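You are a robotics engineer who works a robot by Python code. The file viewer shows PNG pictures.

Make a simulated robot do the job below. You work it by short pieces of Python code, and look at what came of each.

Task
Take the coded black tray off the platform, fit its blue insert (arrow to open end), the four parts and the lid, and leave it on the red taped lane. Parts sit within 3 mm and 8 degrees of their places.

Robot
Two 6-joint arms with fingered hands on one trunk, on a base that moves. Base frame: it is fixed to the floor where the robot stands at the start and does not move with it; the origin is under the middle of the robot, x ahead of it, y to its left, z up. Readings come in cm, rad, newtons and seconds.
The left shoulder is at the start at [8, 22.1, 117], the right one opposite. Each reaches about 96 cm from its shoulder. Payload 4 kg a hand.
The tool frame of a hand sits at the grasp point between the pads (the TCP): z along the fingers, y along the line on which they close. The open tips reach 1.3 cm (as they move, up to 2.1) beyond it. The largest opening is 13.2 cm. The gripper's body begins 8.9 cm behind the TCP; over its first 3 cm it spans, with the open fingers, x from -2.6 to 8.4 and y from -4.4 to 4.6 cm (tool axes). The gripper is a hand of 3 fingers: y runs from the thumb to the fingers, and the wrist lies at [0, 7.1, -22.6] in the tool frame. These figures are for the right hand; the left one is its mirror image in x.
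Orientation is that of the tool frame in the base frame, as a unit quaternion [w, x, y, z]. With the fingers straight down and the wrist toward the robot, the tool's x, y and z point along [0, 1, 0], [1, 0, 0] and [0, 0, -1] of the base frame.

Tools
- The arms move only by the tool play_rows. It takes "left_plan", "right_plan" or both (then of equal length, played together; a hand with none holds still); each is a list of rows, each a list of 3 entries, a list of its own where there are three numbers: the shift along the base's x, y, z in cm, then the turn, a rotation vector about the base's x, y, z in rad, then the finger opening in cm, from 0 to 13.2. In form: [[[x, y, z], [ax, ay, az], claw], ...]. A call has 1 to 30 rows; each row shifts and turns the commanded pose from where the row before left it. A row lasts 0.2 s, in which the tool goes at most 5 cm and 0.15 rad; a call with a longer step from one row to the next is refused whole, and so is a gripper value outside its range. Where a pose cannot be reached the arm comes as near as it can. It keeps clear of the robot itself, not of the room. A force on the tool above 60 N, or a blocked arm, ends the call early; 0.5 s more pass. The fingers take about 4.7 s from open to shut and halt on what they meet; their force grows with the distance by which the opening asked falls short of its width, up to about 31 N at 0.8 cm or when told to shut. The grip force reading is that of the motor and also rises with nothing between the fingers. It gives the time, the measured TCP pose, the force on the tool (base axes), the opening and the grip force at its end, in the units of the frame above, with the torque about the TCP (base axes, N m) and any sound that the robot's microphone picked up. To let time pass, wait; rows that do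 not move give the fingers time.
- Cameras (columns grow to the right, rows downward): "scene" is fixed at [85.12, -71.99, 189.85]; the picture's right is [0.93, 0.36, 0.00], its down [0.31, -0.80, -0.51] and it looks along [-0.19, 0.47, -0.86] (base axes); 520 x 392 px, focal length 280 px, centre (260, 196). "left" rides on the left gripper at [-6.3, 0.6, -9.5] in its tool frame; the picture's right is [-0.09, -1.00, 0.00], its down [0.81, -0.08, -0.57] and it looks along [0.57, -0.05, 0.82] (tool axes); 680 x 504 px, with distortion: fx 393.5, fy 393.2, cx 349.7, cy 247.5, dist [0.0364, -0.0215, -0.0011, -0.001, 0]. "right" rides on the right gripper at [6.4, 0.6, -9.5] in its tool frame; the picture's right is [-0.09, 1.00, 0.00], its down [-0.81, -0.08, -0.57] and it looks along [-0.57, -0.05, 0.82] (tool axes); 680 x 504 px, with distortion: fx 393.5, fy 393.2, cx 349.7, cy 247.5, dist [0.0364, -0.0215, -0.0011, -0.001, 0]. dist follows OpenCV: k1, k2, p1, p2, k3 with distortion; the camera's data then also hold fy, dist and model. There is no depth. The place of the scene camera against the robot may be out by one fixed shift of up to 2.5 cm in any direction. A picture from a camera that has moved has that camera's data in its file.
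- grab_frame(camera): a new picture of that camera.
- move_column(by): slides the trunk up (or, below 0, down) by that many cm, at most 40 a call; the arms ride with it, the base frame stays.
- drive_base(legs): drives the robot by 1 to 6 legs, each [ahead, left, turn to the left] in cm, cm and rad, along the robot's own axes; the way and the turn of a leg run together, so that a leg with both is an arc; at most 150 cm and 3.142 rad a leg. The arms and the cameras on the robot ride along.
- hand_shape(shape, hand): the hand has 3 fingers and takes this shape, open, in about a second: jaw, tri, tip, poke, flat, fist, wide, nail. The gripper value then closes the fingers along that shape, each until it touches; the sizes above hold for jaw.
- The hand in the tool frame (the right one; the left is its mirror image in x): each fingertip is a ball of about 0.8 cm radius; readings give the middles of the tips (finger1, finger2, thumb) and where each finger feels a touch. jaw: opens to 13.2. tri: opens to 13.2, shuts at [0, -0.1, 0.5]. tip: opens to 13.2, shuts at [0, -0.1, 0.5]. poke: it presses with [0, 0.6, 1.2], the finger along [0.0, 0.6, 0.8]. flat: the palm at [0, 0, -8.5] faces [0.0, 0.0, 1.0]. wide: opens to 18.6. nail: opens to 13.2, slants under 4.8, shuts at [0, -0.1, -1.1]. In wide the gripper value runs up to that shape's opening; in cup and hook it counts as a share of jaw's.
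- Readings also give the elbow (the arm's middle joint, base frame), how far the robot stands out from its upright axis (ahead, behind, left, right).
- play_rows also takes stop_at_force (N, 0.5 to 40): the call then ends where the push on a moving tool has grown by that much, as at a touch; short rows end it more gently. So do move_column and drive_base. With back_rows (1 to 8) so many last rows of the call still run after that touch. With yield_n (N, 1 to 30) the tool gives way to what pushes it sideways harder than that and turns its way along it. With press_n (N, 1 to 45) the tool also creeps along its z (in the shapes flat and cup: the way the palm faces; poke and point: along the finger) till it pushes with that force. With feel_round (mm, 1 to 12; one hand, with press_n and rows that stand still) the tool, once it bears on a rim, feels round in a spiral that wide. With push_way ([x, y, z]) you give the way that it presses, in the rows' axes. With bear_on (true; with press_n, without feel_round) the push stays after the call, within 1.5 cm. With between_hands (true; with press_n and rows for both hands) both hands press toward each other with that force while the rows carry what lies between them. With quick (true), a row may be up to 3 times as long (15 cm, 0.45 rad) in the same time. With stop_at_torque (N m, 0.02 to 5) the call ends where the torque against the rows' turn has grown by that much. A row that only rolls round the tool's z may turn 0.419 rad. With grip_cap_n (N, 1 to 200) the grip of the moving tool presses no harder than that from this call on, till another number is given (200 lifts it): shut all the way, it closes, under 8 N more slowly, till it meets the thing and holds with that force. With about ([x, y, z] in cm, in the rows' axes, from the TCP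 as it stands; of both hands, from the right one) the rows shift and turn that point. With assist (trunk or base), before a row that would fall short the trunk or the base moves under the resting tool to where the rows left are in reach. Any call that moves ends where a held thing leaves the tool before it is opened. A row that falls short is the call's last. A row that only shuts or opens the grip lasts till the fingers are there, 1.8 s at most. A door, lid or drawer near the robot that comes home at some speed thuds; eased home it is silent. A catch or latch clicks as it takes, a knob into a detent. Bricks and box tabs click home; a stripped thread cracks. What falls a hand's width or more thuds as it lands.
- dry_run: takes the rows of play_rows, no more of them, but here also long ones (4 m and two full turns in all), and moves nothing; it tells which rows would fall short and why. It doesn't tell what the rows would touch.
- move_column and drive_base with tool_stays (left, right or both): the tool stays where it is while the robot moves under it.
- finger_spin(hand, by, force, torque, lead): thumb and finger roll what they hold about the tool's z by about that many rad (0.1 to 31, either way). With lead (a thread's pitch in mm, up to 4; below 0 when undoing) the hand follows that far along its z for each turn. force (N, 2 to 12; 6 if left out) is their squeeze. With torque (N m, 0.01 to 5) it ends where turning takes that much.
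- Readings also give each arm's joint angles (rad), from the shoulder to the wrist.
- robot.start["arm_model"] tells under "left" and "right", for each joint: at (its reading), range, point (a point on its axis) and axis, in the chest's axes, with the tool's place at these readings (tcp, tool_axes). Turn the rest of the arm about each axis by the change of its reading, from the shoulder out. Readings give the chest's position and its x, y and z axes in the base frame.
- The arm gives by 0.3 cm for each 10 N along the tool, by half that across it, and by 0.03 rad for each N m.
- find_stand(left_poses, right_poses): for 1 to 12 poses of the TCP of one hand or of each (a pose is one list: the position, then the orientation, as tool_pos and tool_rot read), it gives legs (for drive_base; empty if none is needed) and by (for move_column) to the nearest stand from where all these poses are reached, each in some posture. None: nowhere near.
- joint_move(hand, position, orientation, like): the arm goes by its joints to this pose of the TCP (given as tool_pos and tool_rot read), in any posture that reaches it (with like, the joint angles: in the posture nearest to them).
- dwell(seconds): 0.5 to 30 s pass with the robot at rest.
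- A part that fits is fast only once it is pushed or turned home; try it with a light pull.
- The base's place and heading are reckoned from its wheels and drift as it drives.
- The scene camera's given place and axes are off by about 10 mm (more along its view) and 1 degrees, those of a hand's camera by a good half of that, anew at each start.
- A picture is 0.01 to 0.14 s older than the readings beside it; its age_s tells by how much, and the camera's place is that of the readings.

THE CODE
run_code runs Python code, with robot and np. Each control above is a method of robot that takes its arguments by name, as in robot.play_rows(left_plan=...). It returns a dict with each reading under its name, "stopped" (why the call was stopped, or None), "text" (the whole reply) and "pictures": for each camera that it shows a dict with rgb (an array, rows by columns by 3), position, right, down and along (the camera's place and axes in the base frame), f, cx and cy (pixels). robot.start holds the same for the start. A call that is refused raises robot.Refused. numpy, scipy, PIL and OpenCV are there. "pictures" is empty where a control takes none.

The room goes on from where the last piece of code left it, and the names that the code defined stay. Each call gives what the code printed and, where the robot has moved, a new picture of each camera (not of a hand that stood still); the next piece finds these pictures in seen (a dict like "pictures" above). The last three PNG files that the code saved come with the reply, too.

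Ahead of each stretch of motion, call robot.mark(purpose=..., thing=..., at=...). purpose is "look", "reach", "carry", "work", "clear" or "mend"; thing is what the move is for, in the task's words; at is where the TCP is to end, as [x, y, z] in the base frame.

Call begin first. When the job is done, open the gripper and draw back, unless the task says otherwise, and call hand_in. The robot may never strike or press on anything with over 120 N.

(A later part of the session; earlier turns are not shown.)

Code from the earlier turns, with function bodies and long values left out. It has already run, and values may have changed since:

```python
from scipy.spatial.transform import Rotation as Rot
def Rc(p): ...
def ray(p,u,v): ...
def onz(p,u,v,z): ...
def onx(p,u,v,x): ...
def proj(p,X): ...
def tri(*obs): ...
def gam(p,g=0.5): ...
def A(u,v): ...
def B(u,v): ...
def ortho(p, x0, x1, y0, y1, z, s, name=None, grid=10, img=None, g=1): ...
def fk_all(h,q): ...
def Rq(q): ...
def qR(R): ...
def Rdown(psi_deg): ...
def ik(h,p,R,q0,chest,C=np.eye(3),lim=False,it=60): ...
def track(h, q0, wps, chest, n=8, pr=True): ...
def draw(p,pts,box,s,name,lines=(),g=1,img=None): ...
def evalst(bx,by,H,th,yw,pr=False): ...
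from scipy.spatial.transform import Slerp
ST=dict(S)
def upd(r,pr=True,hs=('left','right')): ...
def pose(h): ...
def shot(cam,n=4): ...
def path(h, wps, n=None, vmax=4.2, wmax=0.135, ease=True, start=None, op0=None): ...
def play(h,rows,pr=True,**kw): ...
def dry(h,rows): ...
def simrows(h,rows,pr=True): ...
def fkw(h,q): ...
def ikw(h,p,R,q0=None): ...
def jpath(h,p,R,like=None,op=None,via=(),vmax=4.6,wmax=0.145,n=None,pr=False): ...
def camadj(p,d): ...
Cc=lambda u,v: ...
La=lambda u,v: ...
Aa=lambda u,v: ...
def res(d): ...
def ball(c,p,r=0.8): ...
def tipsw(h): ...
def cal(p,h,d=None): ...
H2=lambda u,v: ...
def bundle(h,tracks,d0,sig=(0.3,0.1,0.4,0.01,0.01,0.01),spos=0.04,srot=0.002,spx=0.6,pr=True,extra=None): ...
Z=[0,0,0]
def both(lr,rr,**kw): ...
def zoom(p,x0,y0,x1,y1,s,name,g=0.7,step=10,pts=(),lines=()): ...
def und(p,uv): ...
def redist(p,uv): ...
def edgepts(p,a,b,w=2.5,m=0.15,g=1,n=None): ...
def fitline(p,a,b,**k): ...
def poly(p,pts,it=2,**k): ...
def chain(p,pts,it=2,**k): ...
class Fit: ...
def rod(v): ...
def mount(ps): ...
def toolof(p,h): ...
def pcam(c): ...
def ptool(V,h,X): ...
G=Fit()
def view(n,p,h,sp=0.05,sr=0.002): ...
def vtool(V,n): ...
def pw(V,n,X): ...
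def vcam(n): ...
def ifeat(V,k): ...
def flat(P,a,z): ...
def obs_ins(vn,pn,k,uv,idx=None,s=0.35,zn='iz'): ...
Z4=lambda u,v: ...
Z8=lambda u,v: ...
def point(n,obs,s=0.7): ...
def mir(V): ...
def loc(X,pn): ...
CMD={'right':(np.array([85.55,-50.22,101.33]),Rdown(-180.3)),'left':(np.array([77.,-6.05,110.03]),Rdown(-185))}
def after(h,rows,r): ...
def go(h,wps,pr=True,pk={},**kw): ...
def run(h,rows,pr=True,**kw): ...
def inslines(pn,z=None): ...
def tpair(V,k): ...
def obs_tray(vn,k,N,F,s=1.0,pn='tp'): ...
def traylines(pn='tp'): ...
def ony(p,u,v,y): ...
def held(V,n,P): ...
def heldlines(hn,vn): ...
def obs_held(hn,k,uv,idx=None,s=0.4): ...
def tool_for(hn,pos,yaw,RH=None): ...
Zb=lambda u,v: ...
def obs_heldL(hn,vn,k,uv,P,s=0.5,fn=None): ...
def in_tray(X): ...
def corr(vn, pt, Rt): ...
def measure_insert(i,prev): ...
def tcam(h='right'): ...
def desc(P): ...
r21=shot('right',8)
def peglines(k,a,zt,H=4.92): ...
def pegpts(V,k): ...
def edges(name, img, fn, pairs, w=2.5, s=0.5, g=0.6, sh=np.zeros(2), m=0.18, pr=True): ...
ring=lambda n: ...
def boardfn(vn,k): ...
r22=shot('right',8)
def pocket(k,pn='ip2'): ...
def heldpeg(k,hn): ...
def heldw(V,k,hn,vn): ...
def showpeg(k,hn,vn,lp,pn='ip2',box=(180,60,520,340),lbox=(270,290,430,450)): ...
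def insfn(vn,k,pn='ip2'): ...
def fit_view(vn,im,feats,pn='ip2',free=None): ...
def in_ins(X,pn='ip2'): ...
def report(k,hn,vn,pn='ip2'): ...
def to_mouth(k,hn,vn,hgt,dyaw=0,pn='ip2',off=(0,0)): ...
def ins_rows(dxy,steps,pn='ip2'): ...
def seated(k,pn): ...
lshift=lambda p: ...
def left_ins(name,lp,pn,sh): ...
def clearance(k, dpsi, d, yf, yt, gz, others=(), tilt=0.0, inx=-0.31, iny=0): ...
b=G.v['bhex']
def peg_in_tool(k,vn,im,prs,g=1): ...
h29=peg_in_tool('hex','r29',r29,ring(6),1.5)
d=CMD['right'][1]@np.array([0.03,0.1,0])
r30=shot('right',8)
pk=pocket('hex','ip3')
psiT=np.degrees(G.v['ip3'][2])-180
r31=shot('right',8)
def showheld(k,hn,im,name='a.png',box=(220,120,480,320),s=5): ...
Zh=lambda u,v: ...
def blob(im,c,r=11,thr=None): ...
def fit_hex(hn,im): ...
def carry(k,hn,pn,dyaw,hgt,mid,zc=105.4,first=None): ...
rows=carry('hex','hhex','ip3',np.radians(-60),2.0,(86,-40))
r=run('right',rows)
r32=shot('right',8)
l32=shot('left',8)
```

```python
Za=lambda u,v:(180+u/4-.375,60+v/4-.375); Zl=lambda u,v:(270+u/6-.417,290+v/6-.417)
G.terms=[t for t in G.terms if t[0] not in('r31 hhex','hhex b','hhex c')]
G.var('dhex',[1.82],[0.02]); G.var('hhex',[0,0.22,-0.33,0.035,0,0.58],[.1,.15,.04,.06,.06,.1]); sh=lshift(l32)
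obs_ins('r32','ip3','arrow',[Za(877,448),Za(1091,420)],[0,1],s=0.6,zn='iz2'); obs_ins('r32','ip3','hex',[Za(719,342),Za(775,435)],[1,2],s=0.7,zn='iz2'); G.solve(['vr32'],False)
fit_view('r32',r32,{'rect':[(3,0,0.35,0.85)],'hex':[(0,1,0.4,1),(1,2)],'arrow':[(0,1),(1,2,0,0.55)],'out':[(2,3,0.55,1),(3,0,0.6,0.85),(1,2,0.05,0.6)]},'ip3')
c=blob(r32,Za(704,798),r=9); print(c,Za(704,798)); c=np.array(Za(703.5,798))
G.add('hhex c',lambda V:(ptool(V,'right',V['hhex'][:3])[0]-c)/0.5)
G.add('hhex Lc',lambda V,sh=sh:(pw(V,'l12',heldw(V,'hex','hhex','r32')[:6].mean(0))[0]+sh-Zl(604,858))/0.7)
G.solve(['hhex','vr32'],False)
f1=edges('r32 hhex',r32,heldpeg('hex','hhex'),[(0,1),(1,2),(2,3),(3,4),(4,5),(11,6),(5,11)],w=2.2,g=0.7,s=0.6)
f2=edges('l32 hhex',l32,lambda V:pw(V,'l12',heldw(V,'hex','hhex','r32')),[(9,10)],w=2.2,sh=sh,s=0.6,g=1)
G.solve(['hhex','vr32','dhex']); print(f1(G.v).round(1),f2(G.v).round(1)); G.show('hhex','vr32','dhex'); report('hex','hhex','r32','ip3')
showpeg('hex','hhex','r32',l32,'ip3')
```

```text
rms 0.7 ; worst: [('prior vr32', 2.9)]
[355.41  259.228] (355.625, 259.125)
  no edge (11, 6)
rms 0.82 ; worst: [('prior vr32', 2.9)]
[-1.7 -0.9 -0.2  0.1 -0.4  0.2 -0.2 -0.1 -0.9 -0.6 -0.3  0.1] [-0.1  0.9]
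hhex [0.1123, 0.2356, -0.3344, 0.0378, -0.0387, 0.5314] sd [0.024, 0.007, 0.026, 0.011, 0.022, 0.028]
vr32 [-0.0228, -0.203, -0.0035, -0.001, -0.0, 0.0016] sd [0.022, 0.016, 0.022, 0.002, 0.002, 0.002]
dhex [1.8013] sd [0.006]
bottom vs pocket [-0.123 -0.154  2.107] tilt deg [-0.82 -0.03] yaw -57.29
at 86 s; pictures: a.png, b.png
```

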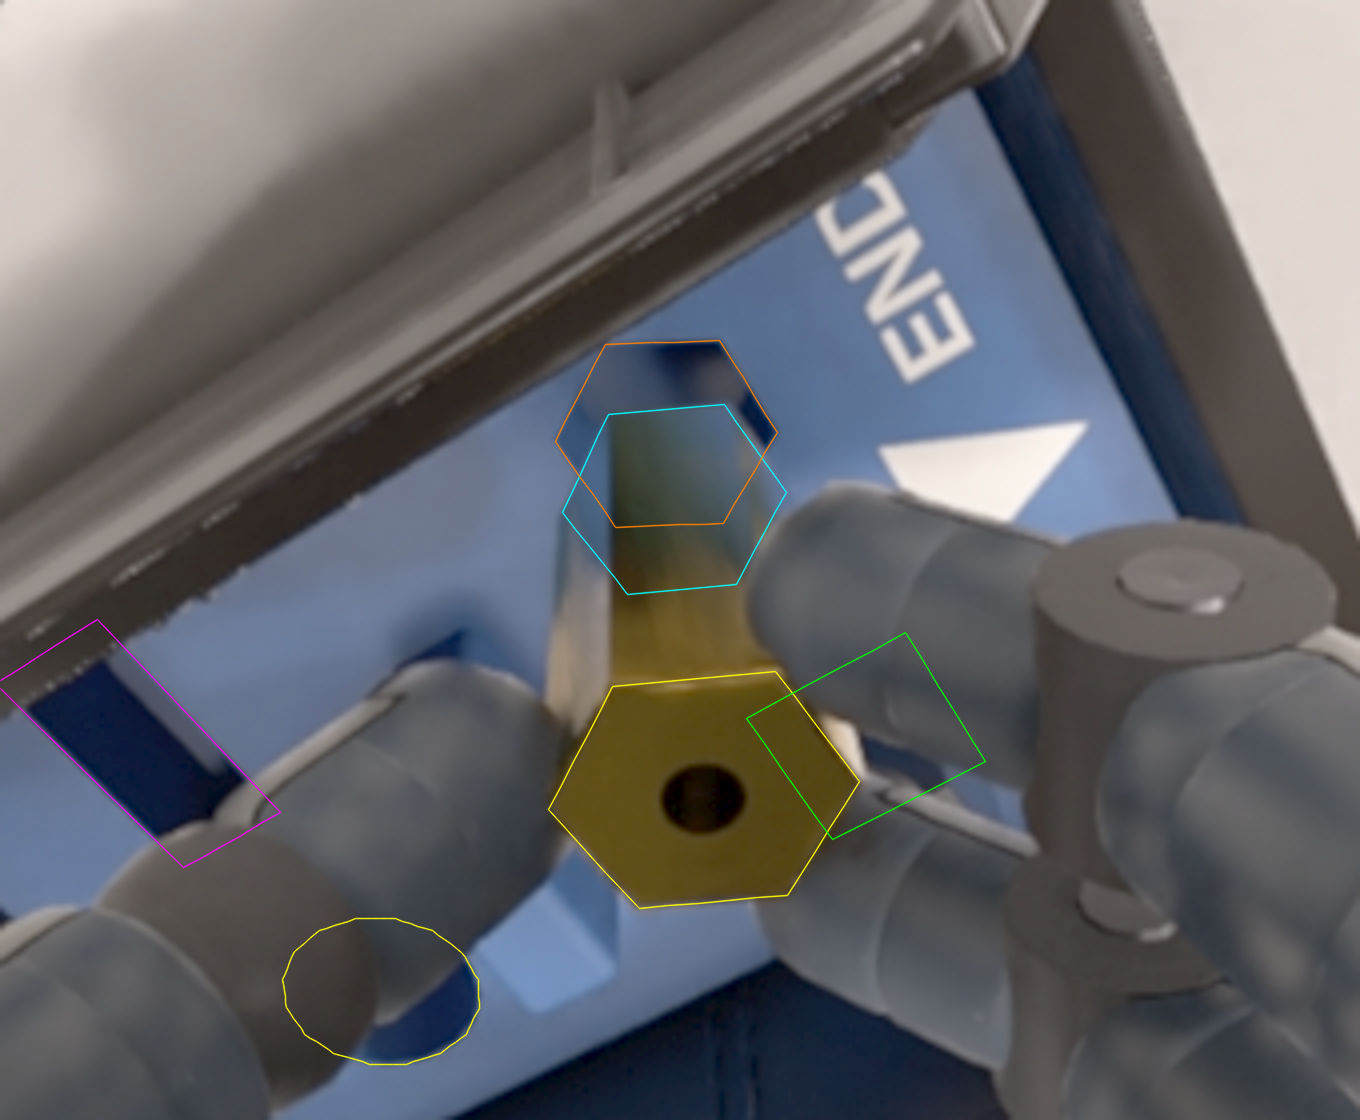

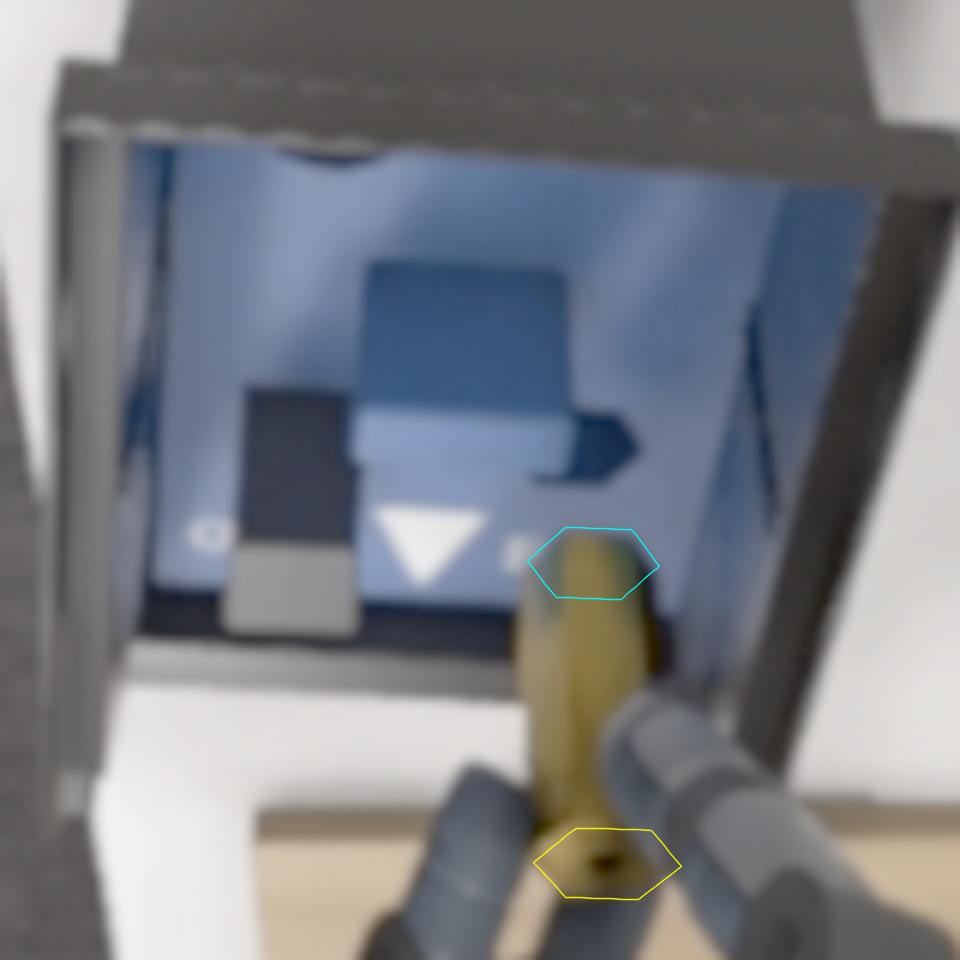

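```python
G.v['hhex']=G.v['hhex'].copy(); G.v['hhex'][5]=0.555
pc,Rcmd=to_mouth('hex','hhex','r32',0.3,np.radians(-60),'ip3'); print(pc-CMD['right'][0])
go('right',[(pc,Rcmd,0)],pk=dict(n=3))
r33=shot('right',8); l33=shot('left',8); view('r33',r33,'right',0.1,0.003); sh=lshift(l33); G.v['vr33']=G.v['vr32']*0.6
fit_view('r33',r33,{'rect':[(3,0,0.45,0.85)],'arrow':[(0,1),(1,2,0,0.3)],'out':[(2,3,0.55,0.95),(3,0,0.55,0.75),(1,2,0.15,0.55)]},'ip3')
report('hex','hhex','r33','ip3'); G.show('vr33'); showpeg('hex','hhex','r33',l33,'ip3'); zoom(r33,290,130,400,200,10,'c.png',g=0.5)
```

```text
[-0.128  0.204 -1.81 ]
t 87.5 stopped None chest [39.92, -11.37, 150.92]
  right [78.98, -30.67, 99.33] psi -125.1 z [-0.011 -0.049 -0.999] F [0.1, 0.3, -2.0] M [-0.01, -0.01, 0.0] open 1.31 gf 8.7 q [0.073, -0.26, 0.0, 2.189, -2.602, 1.545, -0.944]
  cmd [ 78.996 -30.74   99.3  ] meas-cmd [-0.016  0.07   0.03 ] [-0.001  0.    -0.004] touch [[0.97, 0.85, 0.58], [-0.77, 0.84, 0.47], [0.07, -0.89, 0.42]] []
rms 0.42 ; worst: []
bottom vs pocket [0.037 0.013 0.385] tilt deg [-0.2  -0.52] yaw -60.05
vr33 [0.0205, -0.0939, 0.0075, -0.0005, 0.0003, 0.0012] sd [0.028, 0.016, 0.023, 0.003, 0.003, 0.002]
at 87 s; pictures: scene, right, a.png, b.png, c.png
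```

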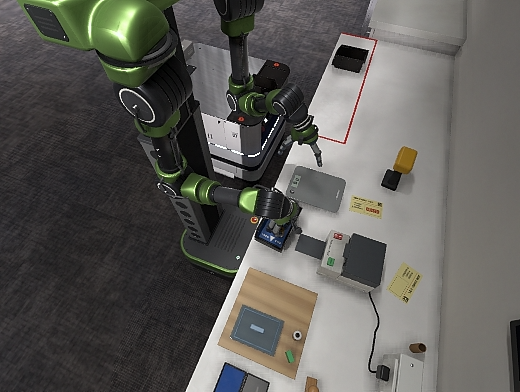

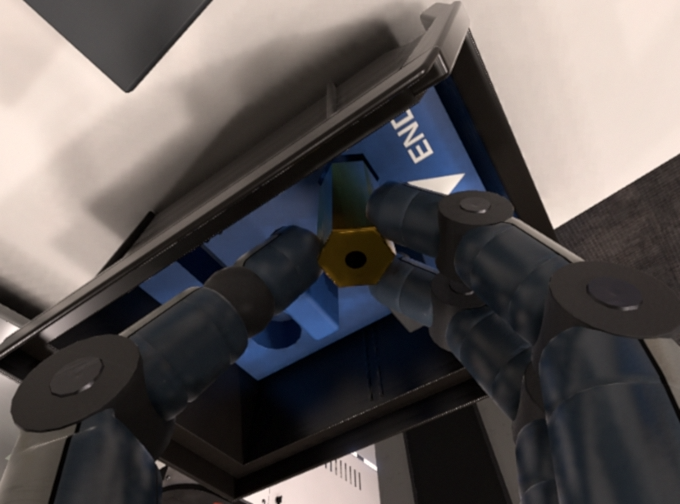

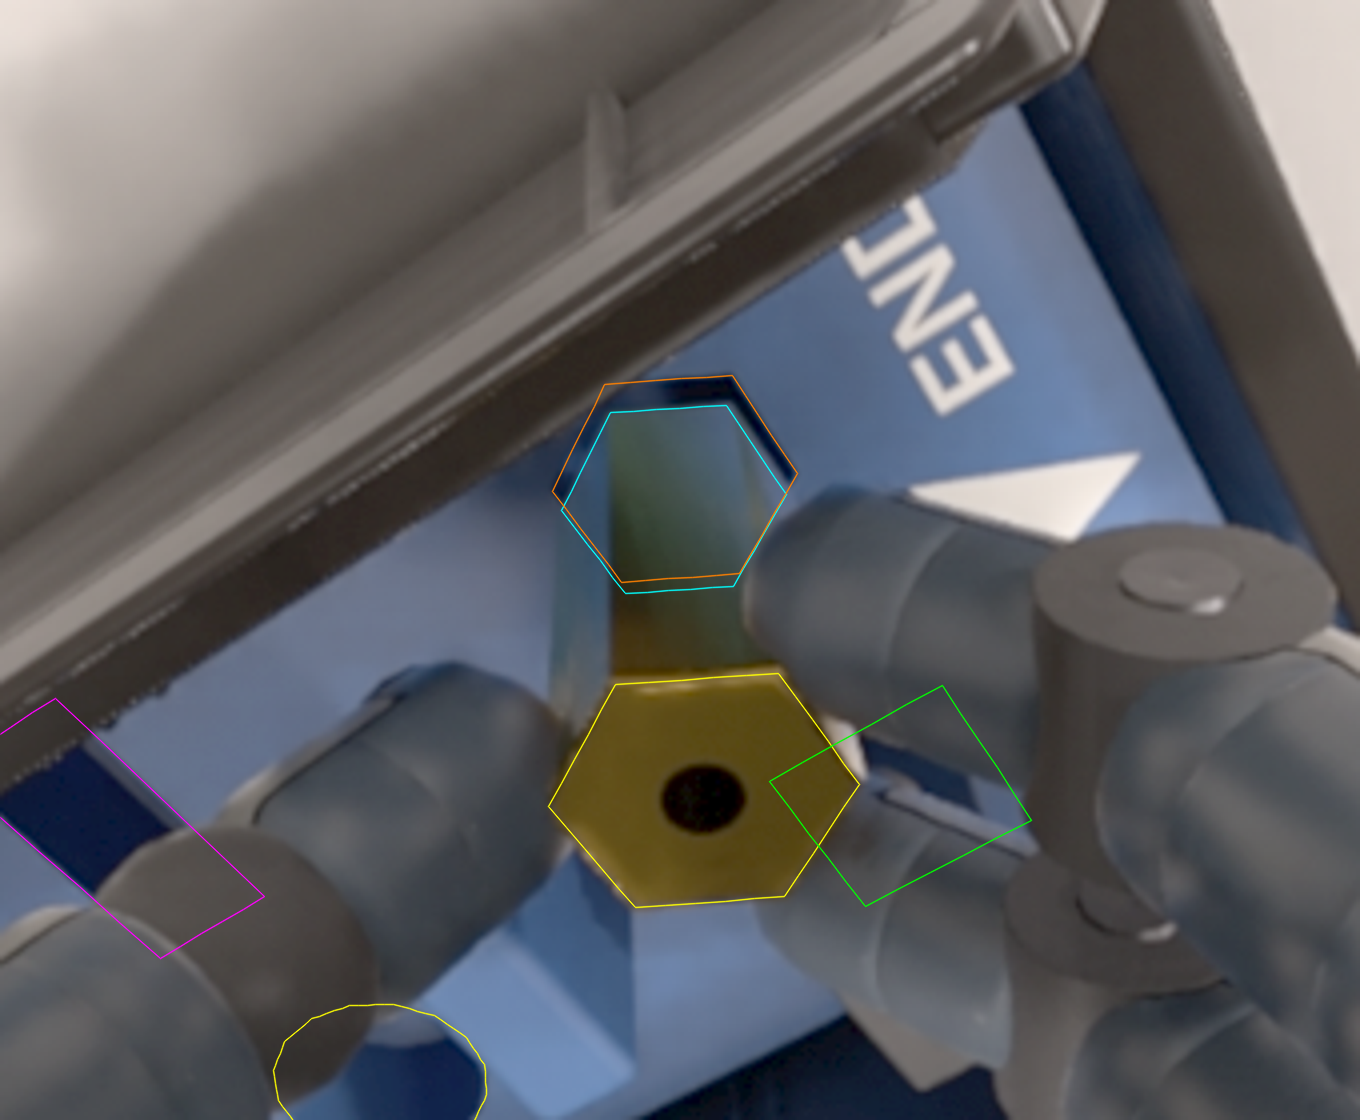

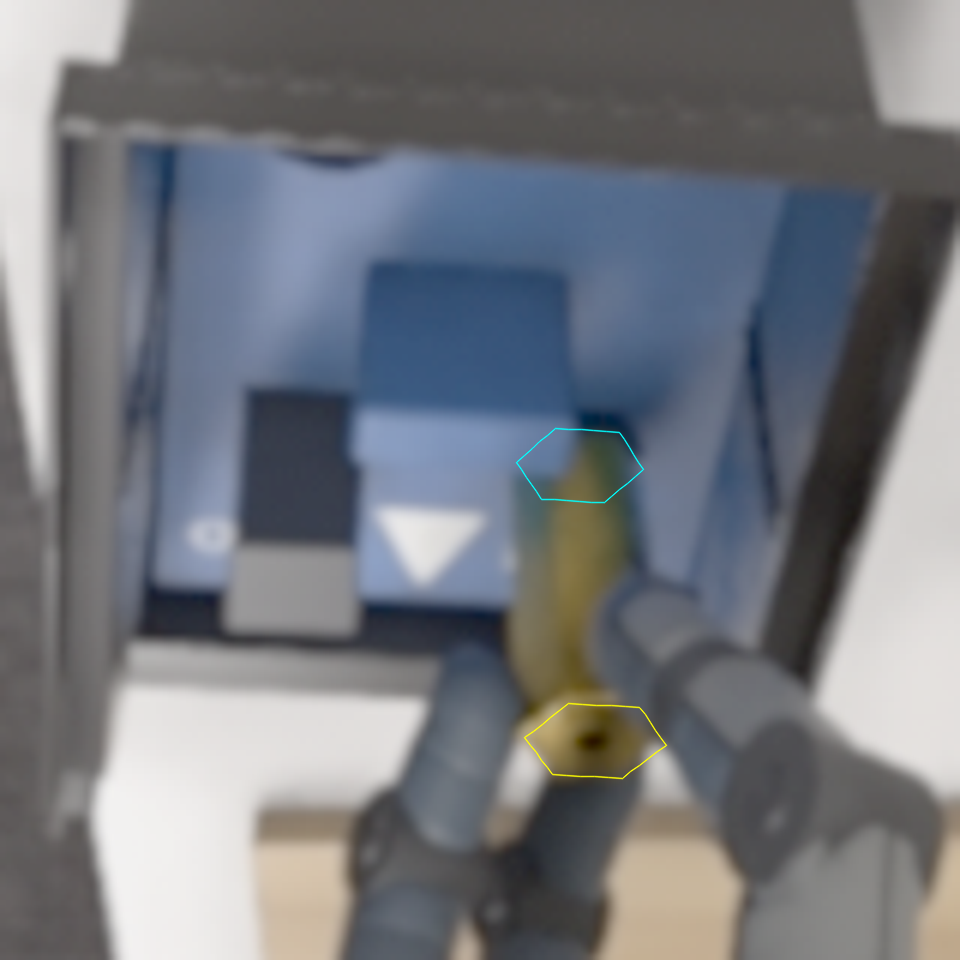

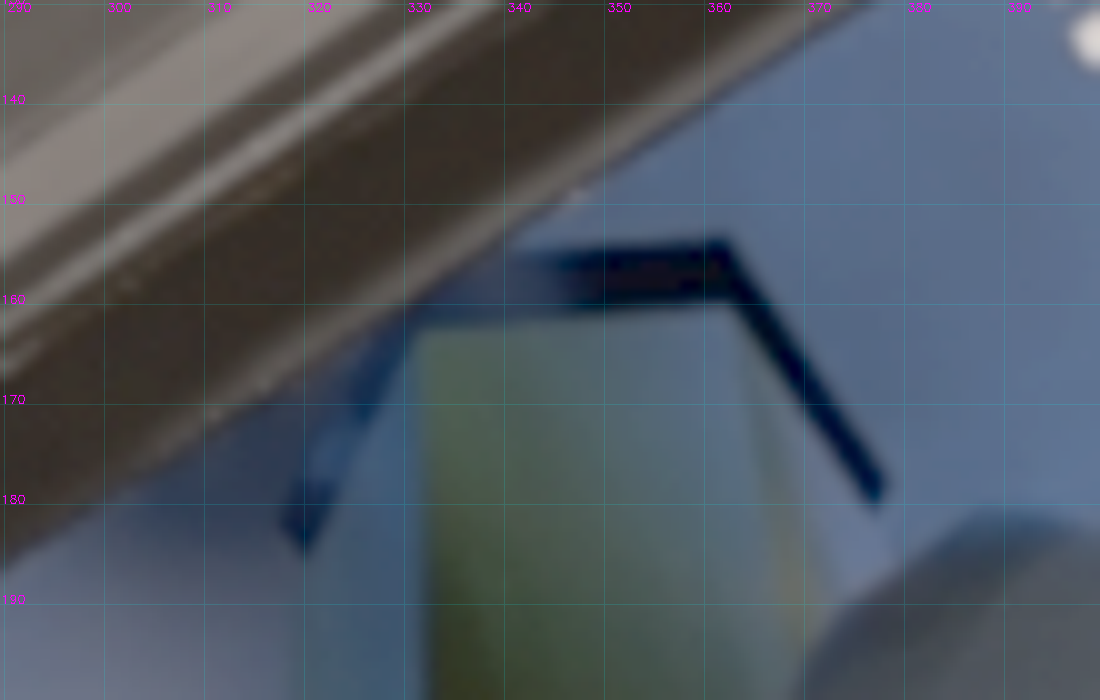

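```python
z0=CMD['right'][0][2]
r=run('right',ins_rows((-0.02,0.0),[0.14,0.14,0.15,0.2,0.3,0.3,0.2],'ip3'),stop_at_force=3); print('went',z0-CMD['right'][0][2])
r34=shot('right',8); l34=shot('left',8); view('r34',r34,'right',0.1,0.003); G.v['vr34']=G.v['vr33'].copy()
report('hex','hhex','r34','ip3'); showpeg('hex','hhex','r34',l34,'ip3')
```

```text
t 89.7 stopped None chest [39.93, -11.37, 150.92]
  right [78.96, -30.75, 97.71] psi -125.1 z [-0.011 -0.047 -0.999] F [-0.4, 0.6, -1.4] M [-0.02, -0.01, -0.02] open 1.31 gf 9.6 q [0.075, -0.271, 0.0, 2.152, -2.599, 1.504, -0.972]
  cmd [ 78.993 -30.76   97.79 ] meas-cmd [-0.033  0.01  -0.08 ] [ 0.001 -0.    -0.004] touch [[1.04, 0.88, 0.5], [-0.79, 0.77, 0.47], [0.21, -0.95, 0.41]] []
went 1.5100000000000051
bottom vs pocket [-0.049  0.01  -1.168] tilt deg [-0.22 -0.48] yaw -59.93
at 90 s; pictures: scene, right, a.png, b.png
```

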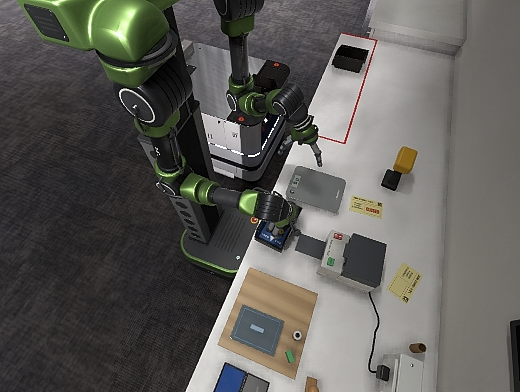

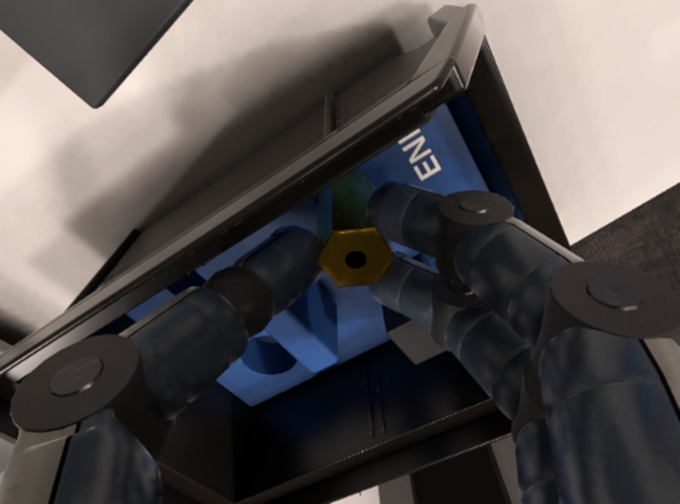

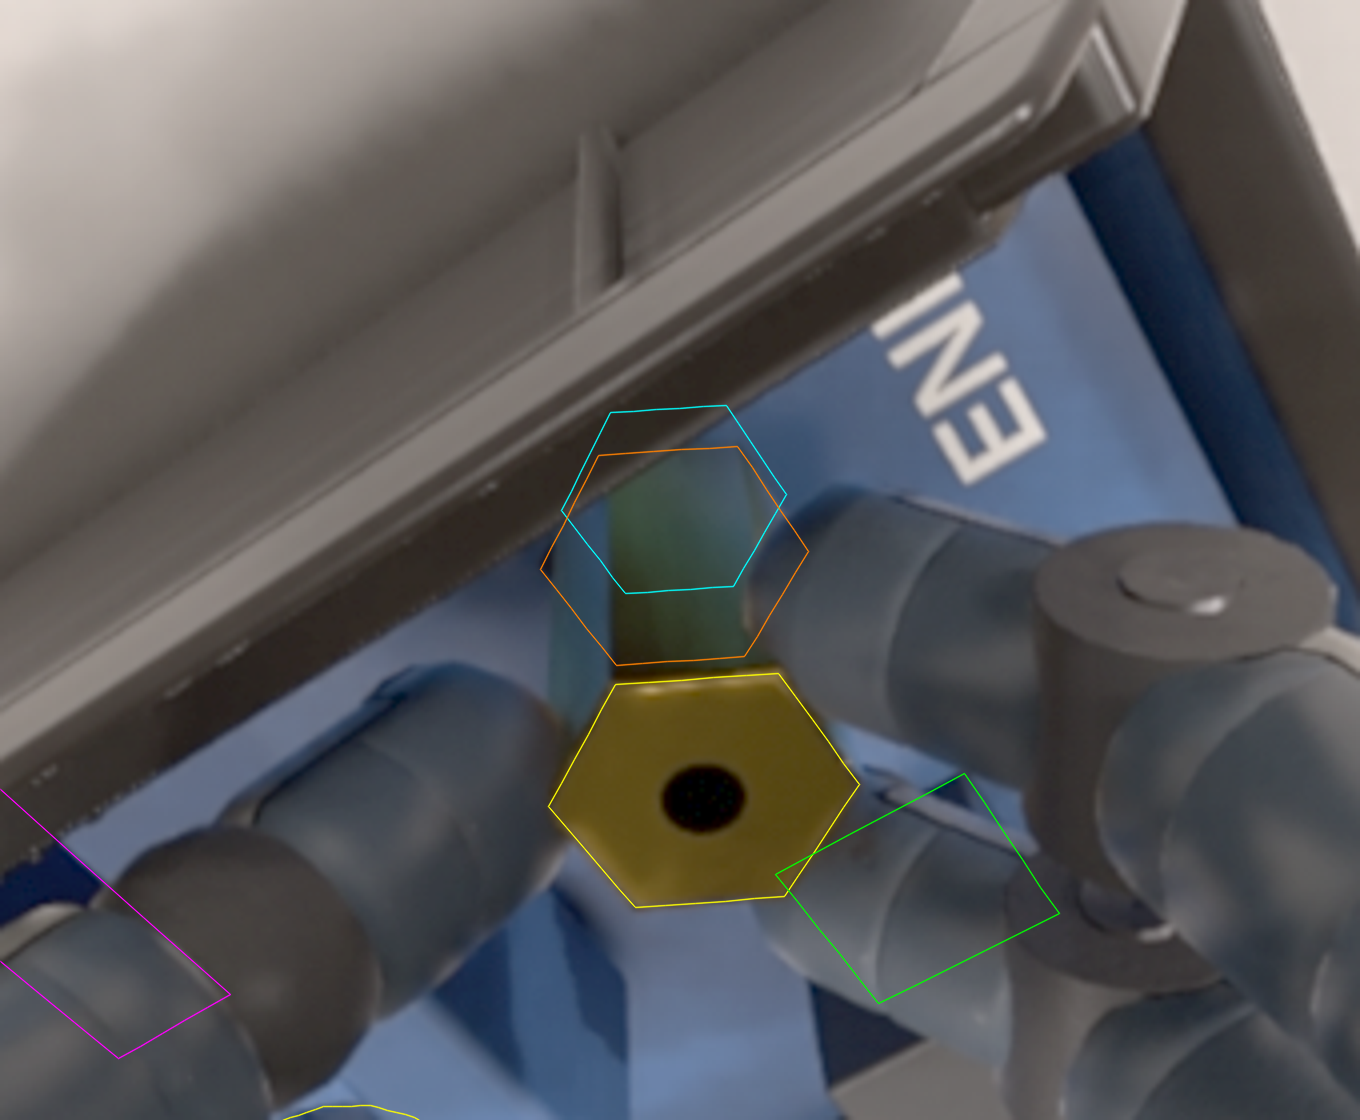

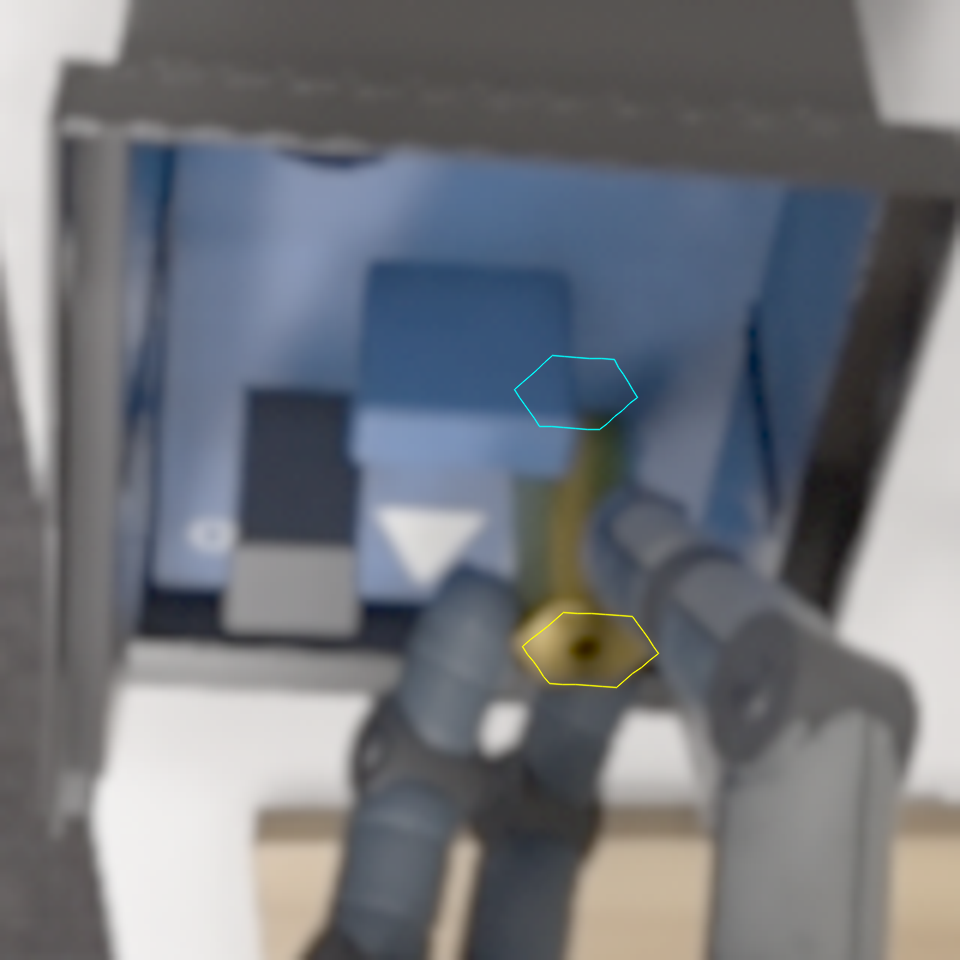

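```python
robot.mark(purpose='clear',thing='brass hex part',at=[79.3,-32,102.3])
r=run('right',[[Z,Z,2.0]])
p0=CMD['right'][0]
go('right',[(p0+[0,0,1.8],None,2.0),(p0+[0.3,-1.2,4.5],-126,2.8)],pk=dict(vmax=1.7))
r35=shot('right',8); l35=shot('left',8); view('r35',r35,'right',0.1,0.003)
draw(vcam('r35'),[],(0,0,680,400),2,'a.png',lines=inslines('ip3',G.v['iz2'])[1:4]+seated('sq','ip3')+seated('hex','ip3'),g=0.55)
draw(vcam('l12'),[],(270,290,430,450),6,'b.png',lines=seated('sq','ip3')+seated('hex','ip3'),g=0.5,img=l35['rgb'])
pr_=pocket('round','ip3')
for dH in [0,4,7]:
    for dp in [0,20,30]:
        print(dH,dp,[round(ik('right',[pr_[0],pr_[1],z],Rdown(psiT+dp)@rod([-.035,0,0]),ST['right_joint angles'],np.array(ST['chest position'])+[0,0,dH])[2],2) for z in (98,101,105)])
print([round(ikw('right',(93.7,-66.8,z),-138)[2],2) for z in (97,101,105)],[round(ikw('right',(*pocket('rect','ip3')[:2],z),Rdown(psiT)@rod([-.05,0,0]))[2],2) for z in (97,101,105)])
```

```text
t 90.9 stopped None chest [39.92, -11.37, 150.92]
  right [78.96, -30.63, 97.82] psi -124.9 z [-0.011 -0.047 -0.999] F [1.1, 0.8, -0.5] M [-0.06, 0.0, -0.01] open 1.99 gf 0.0 q [0.073, -0.271, 0.0, 2.154, -2.601, 1.504, -0.97]
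  cmd [ 78.993 -30.76   97.79 ] meas-cmd [-0.033  0.13   0.03 ] [ 0.001 -0.    -0.001] touch None []
t 92.1 stopped None chest [39.93, -11.38, 150.92]
  right [79.11, -31.85, 102.2] psi -126.4 z [ 0.005 -0.004 -1.   ] F [0.4, 0.3, 0.2] M [-0.01, -0.01, -0.02] open 2.85 gf 0.0 q [0.15, -0.237, 0.0, 2.25, -2.538, 1.623, -0.934]
  cmd [ 79.293 -31.96  102.29 ] meas-cmd [-0.183  0.11  -0.09 ] [-0.004 -0.005 -0.006] touch None []
0 0 [np.float64(0.34), np.float64(0.27), np.float64(0.16)]
0 20 [np.float64(0.13), np.float64(0.06), np.float64(-0.04)]
0 30 [np.float64(0.02), np.float64(-0.05), np.float64(-0.14)]
4 0 [np.float64(0.36), np.float64(0.36), np.float64(0.27)]
4 20 [np.float64(0.22), np.float64(0.15), np.float64(0.06)]
4 30 [np.float64(0.11), np.float64(0.04), np.float64(-0.05)]
7 0 [np.float64(0.36), np.float64(0.36), np.float64(0.34)]
7 20 [np.float64(0.29), np.float64(0.22), np.float64(0.13)]
7 30 [np.float64(0.18), np.float64(0.11), np.float64(0.02)]
[np.float64(0.41), np.float64(0.33), np.float64(0.25)] [np.float64(0.33), np.float64(0.23), np.float64(0.13)]
at 92 s; pictures: scene, right, a.png, b.png
```

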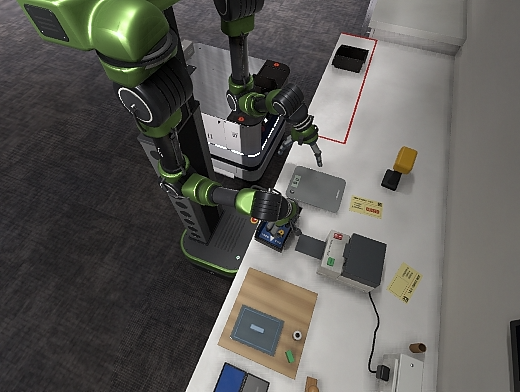

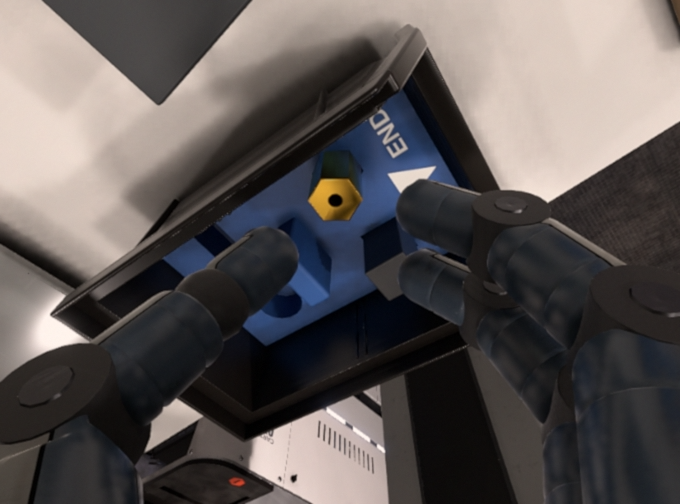

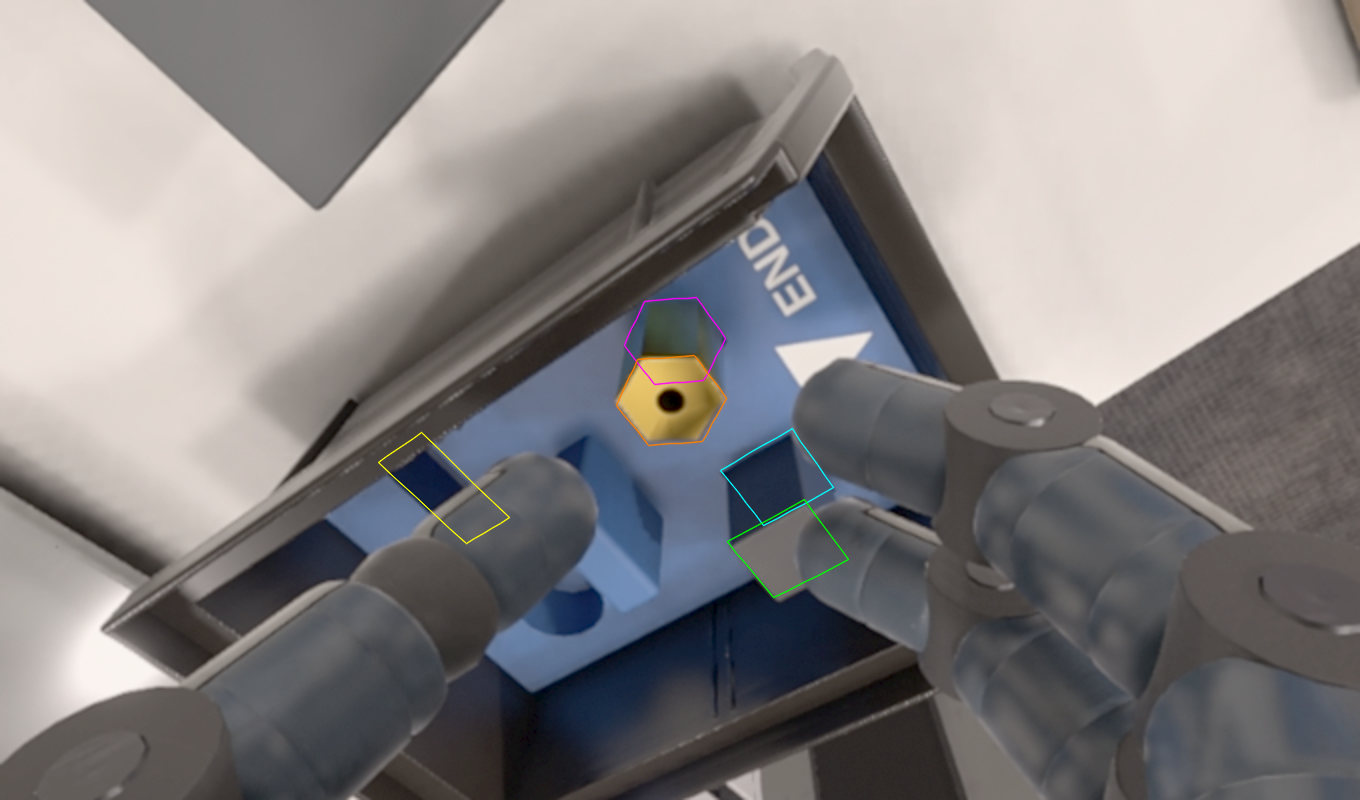

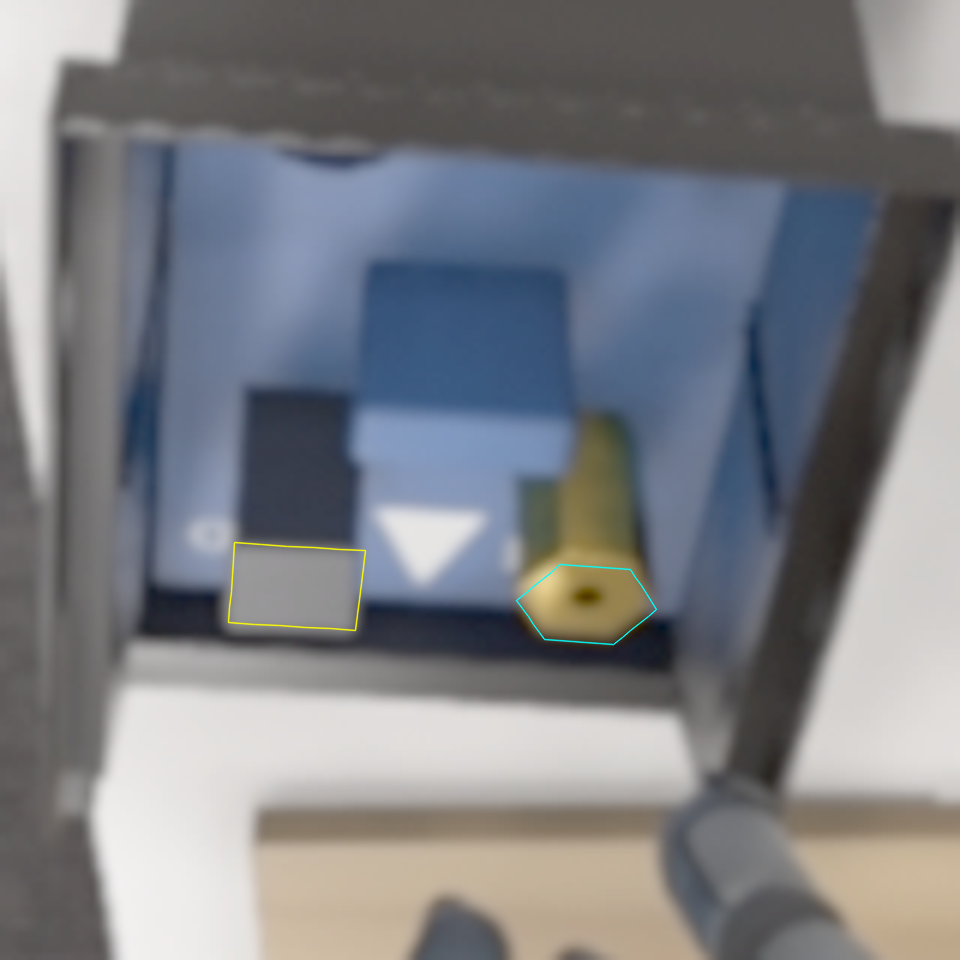

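```python
robot.mark(purpose='reach',thing='green part',at=[93.7,-66.8,97.35])
go('right',[((87,-50,103),-132,3.0),((93.8,-66.85,101.2),-138,3.0)])
r36=shot('right',8); view('r36',r36,'right',0.07,0.003); G.var('brect',[93.7,-66.8,np.radians(42)])
draw(vcam('r36'),[],(180,60,520,340),4,'a.png',lines=peglines('rect',G.v['brect'],G.v['pz'],4.85),g=0.6)
```

```text
t 94.7 stopped None chest [40.01, -11.43, 151.01]
  right [93.76, -66.94, 101.08] psi -138.4 z [ 0.001 -0.003 -1.   ] F [0.9, 0.3, 0.3] M [-0.01, -0.02, 0.03] open 3.01 gf 0.1 q [0.756, 0.501, 0.0, 1.295, -2.442, 1.682, -1.36]
  cmd [ 93.8  -66.85 101.2 ] meas-cmd [-0.04 -0.09 -0.12] [-0.003 -0.001 -0.007] touch None []
at 95 s; pictures: scene, right, a.png
```

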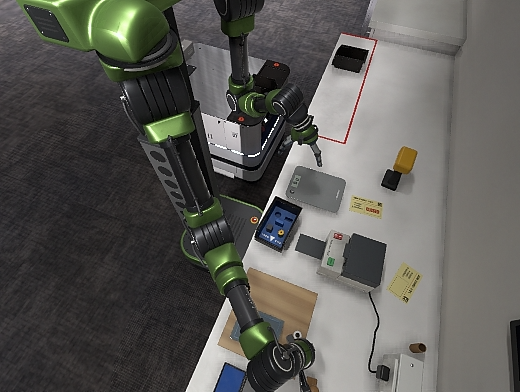

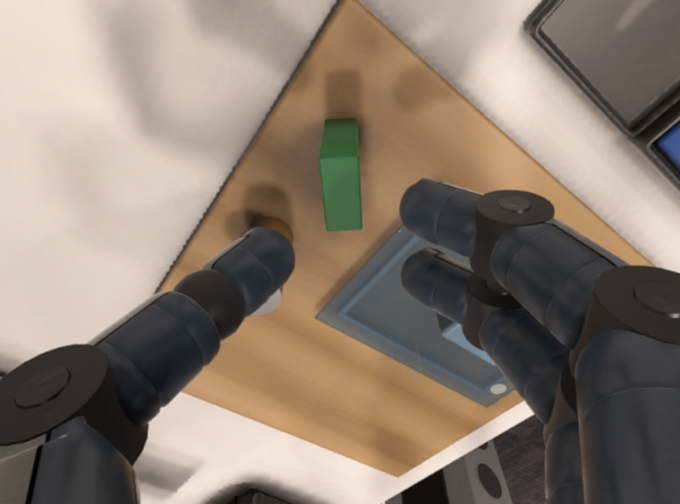

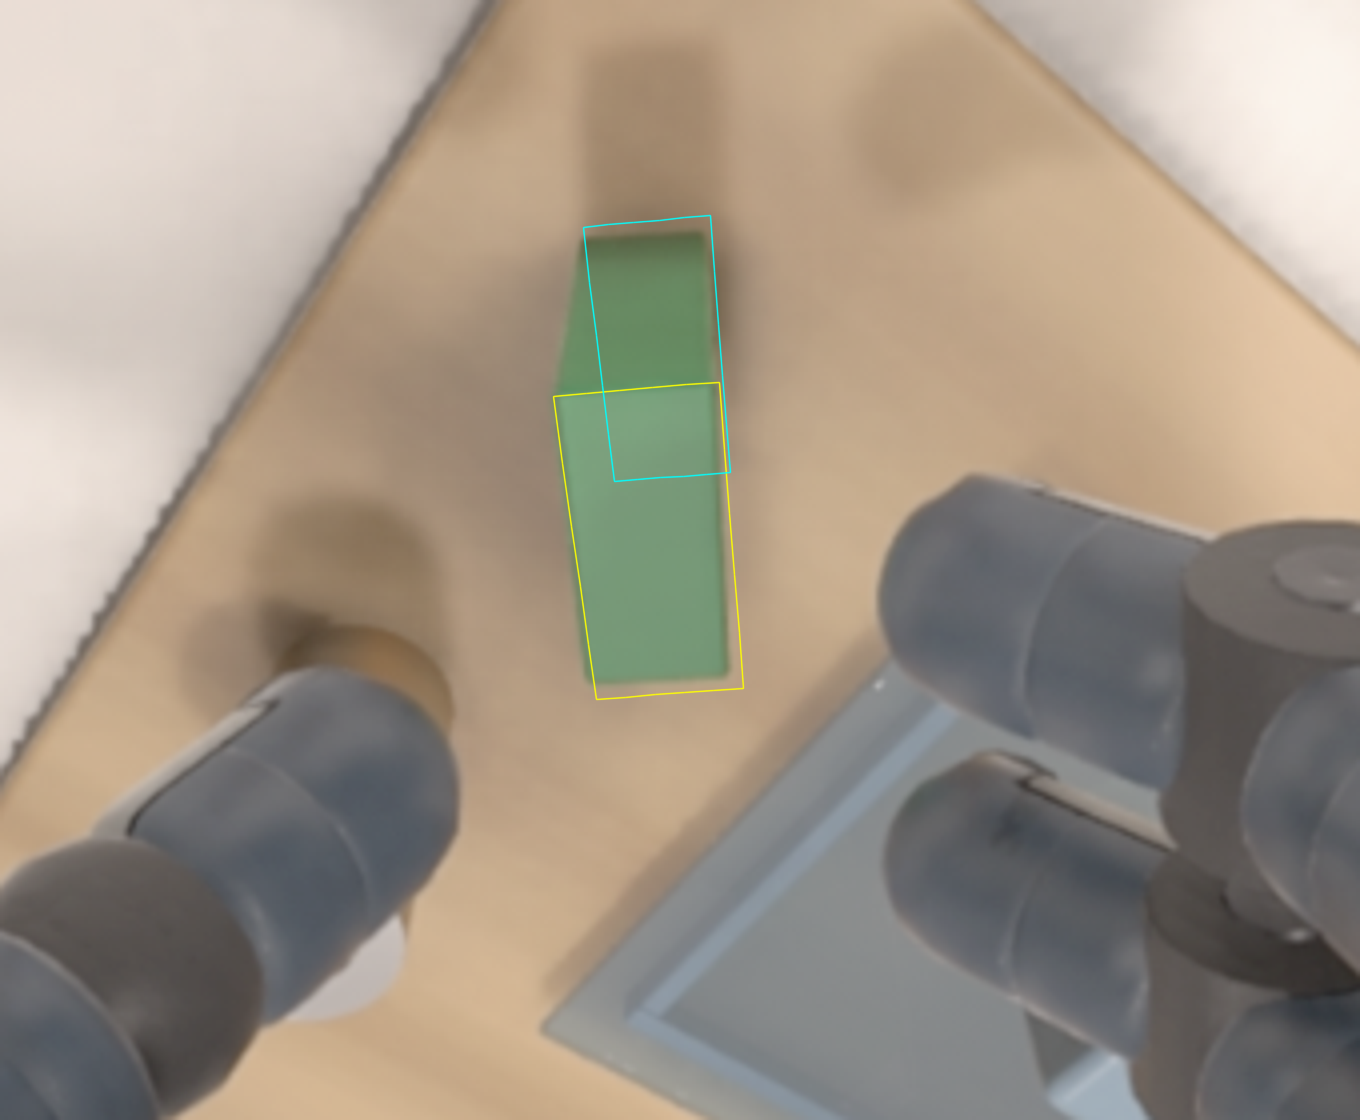

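```python
G.var('dzrect',[0.],[0.5]); G.var('dzround',[0.],[0.5]); G.var('dzsq',[0.],[0.001]); G.var('dzhex',[0.],[0.001])
_pp=pegpts
def pegH(V,k): return V['pH'][0]+V['dz'+k][0]
def pegpts(V,k):
    P=_pp(V,k); P[len(P)//2:,2]=-pegH(V,k); return P
def boardfn(vn,k): return lambda V:pw(V,vn,flat(pegpts(V,k),V['b'+k],V['pz']+V['dz'+k]))
uv=np.array([Za(555,393),Za(713,386),Za(728,678),Za(586,684),Za(583,238),Za(704,232)])
G.add('r36 brect',lambda V,uv=uv:(boardfn('r36','rect')(V)[:6]-uv)/0.6); G.solve(['brect','drect','dzrect'])
f=edges('r36 brect',r36,boardfn('r36','rect'),ring(4)+[(4,5),(0,4),(1,5)],g=1); G.solve(['brect','drect','dzrect','vr36']); G.show('brect','drect','dzrect','vr36','pz','pH'); print(f(G.v).round(1))
print(boardfn('l8','rect')(G.v)[[2,3,6,7]],'seen (495.5,500),(506.5,495.5),(483,456.3),(493.5,452.5)')
# the ring from the two views taken over the square part
G.var('bround',[93.97,-60.6,0],[1,1,1e-4]); G.var('dbore',[1.35])
def circ(name,im,fn,ang,w=3,s=0.5,g=1):
    # fn(V,t)-> pixel positions on a circle at angles t
    E=[];A=[]
    for t in np.radians(ang):
        a,b_=fn(G.v,np.array([t-.09,t+.09])); e=edgepts(im,a,b_,w=w,g=g,m=0.3,n=3)
        if len(e)==3: E.append(np.median(e,0)); A.append(t)
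    E=np.array(E);A=np.array(A)
    def f(V):
        u=fn(V,A); t=fn(V,A+.01)-fn(V,A-.01); t/=np.linalg.norm(t,axis=1)[:,None]; d=E-u; return (d[:,1]*t[:,0]-d[:,0]*t[:,1])/s
    G.add(name,f); return f
cp=lambda d,t,z=0:np.c_[d/2*np.cos(t),d/2*np.sin(t),np.full(len(t),z)]
ringfn=lambda vn,dn,bot=False:(lambda V,t:pw(V,vn,flat(cp(V[dn],t,-pegH(V,'round') if bot else 0),V['bround'],V['pz']+V['dzround'])))
X,e=tri((vcam('r21'),*H2(656,179)),(vcam('r22'),180+578/4-.375,100+120/4-.375)); print(X,e); G.v['bround']=np.r_[onz(vcam('r21'),*H2(656,180),G.v['pz'][0])[:2],0]
for w in (5,2.5):
    fs=[circ(f'{vn} {dn}',im,ringfn(vn,dn),range(0,360,24),w=w) for vn,im in [('r21',r21),('r22',r22)] for dn in ['dround','dbore']]
    G.solve(['bround','dround','dbore','dzround'])
G.show('bround','dround','dbore','dzround'); print(ringfn('r21','dround',True)(G.v,np.radians([-79])),H2(666,57))
```

```text
rms 729.58 ; worst: [('r36 brect', 1155.9)]
  no edge (0, 4)
rms 0.76 ; worst: []
brect [272175.741, -379357.1754, 1.3942] sd [0.0, 0.0, 0.104]
drect [-39341.5683, 17.1111] sd [0.0, 0.0]
dzrect [0.0001] sd [0.5]
vr36 [-0.0, 0.0, -0.0, 0.0001, -0.0, 0.0] sd [0.07, 0.07, 0.07, 0.002, 0.002, 0.003]
pz [97.5276] sd [0.0]
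pH [4.8449] sd [0.0]
[ 0.2 -1.6 -1.4  0.5 -0.1 -0.2  1.7 -1.8  0.2 -0.1  0.   0. ]
[[782.87  701.62 ]
 [754.229 729.273]
 [782.874 701.62 ]
 [754.23  729.27 ]] seen (495.5,500),(506.5,495.5),(483,456.3),(493.5,452.5)
[ 94.155 -60.638  97.207] [0.03924914064963704, 0.05436200916745677]
rms 16.26 ; worst: [('r21 dround', 9.4), ('r22 dround', 106.4)]
rms 20.18 ; worst: [('r21 dround', 3.5), ('r22 dround', 99.3)]
bround [94.1653, -60.5989, -0.0] sd [0.004, 0.023, 0.0]
dround [200681.9367] sd [0.0]
dbore [1.3898] sd [0.012]
dzround [-0.4141] sd [0.08]
[[401.444 805.281]] (332.75, 28.25)
at 95 s; pictures: none, as the robot has not moved
```

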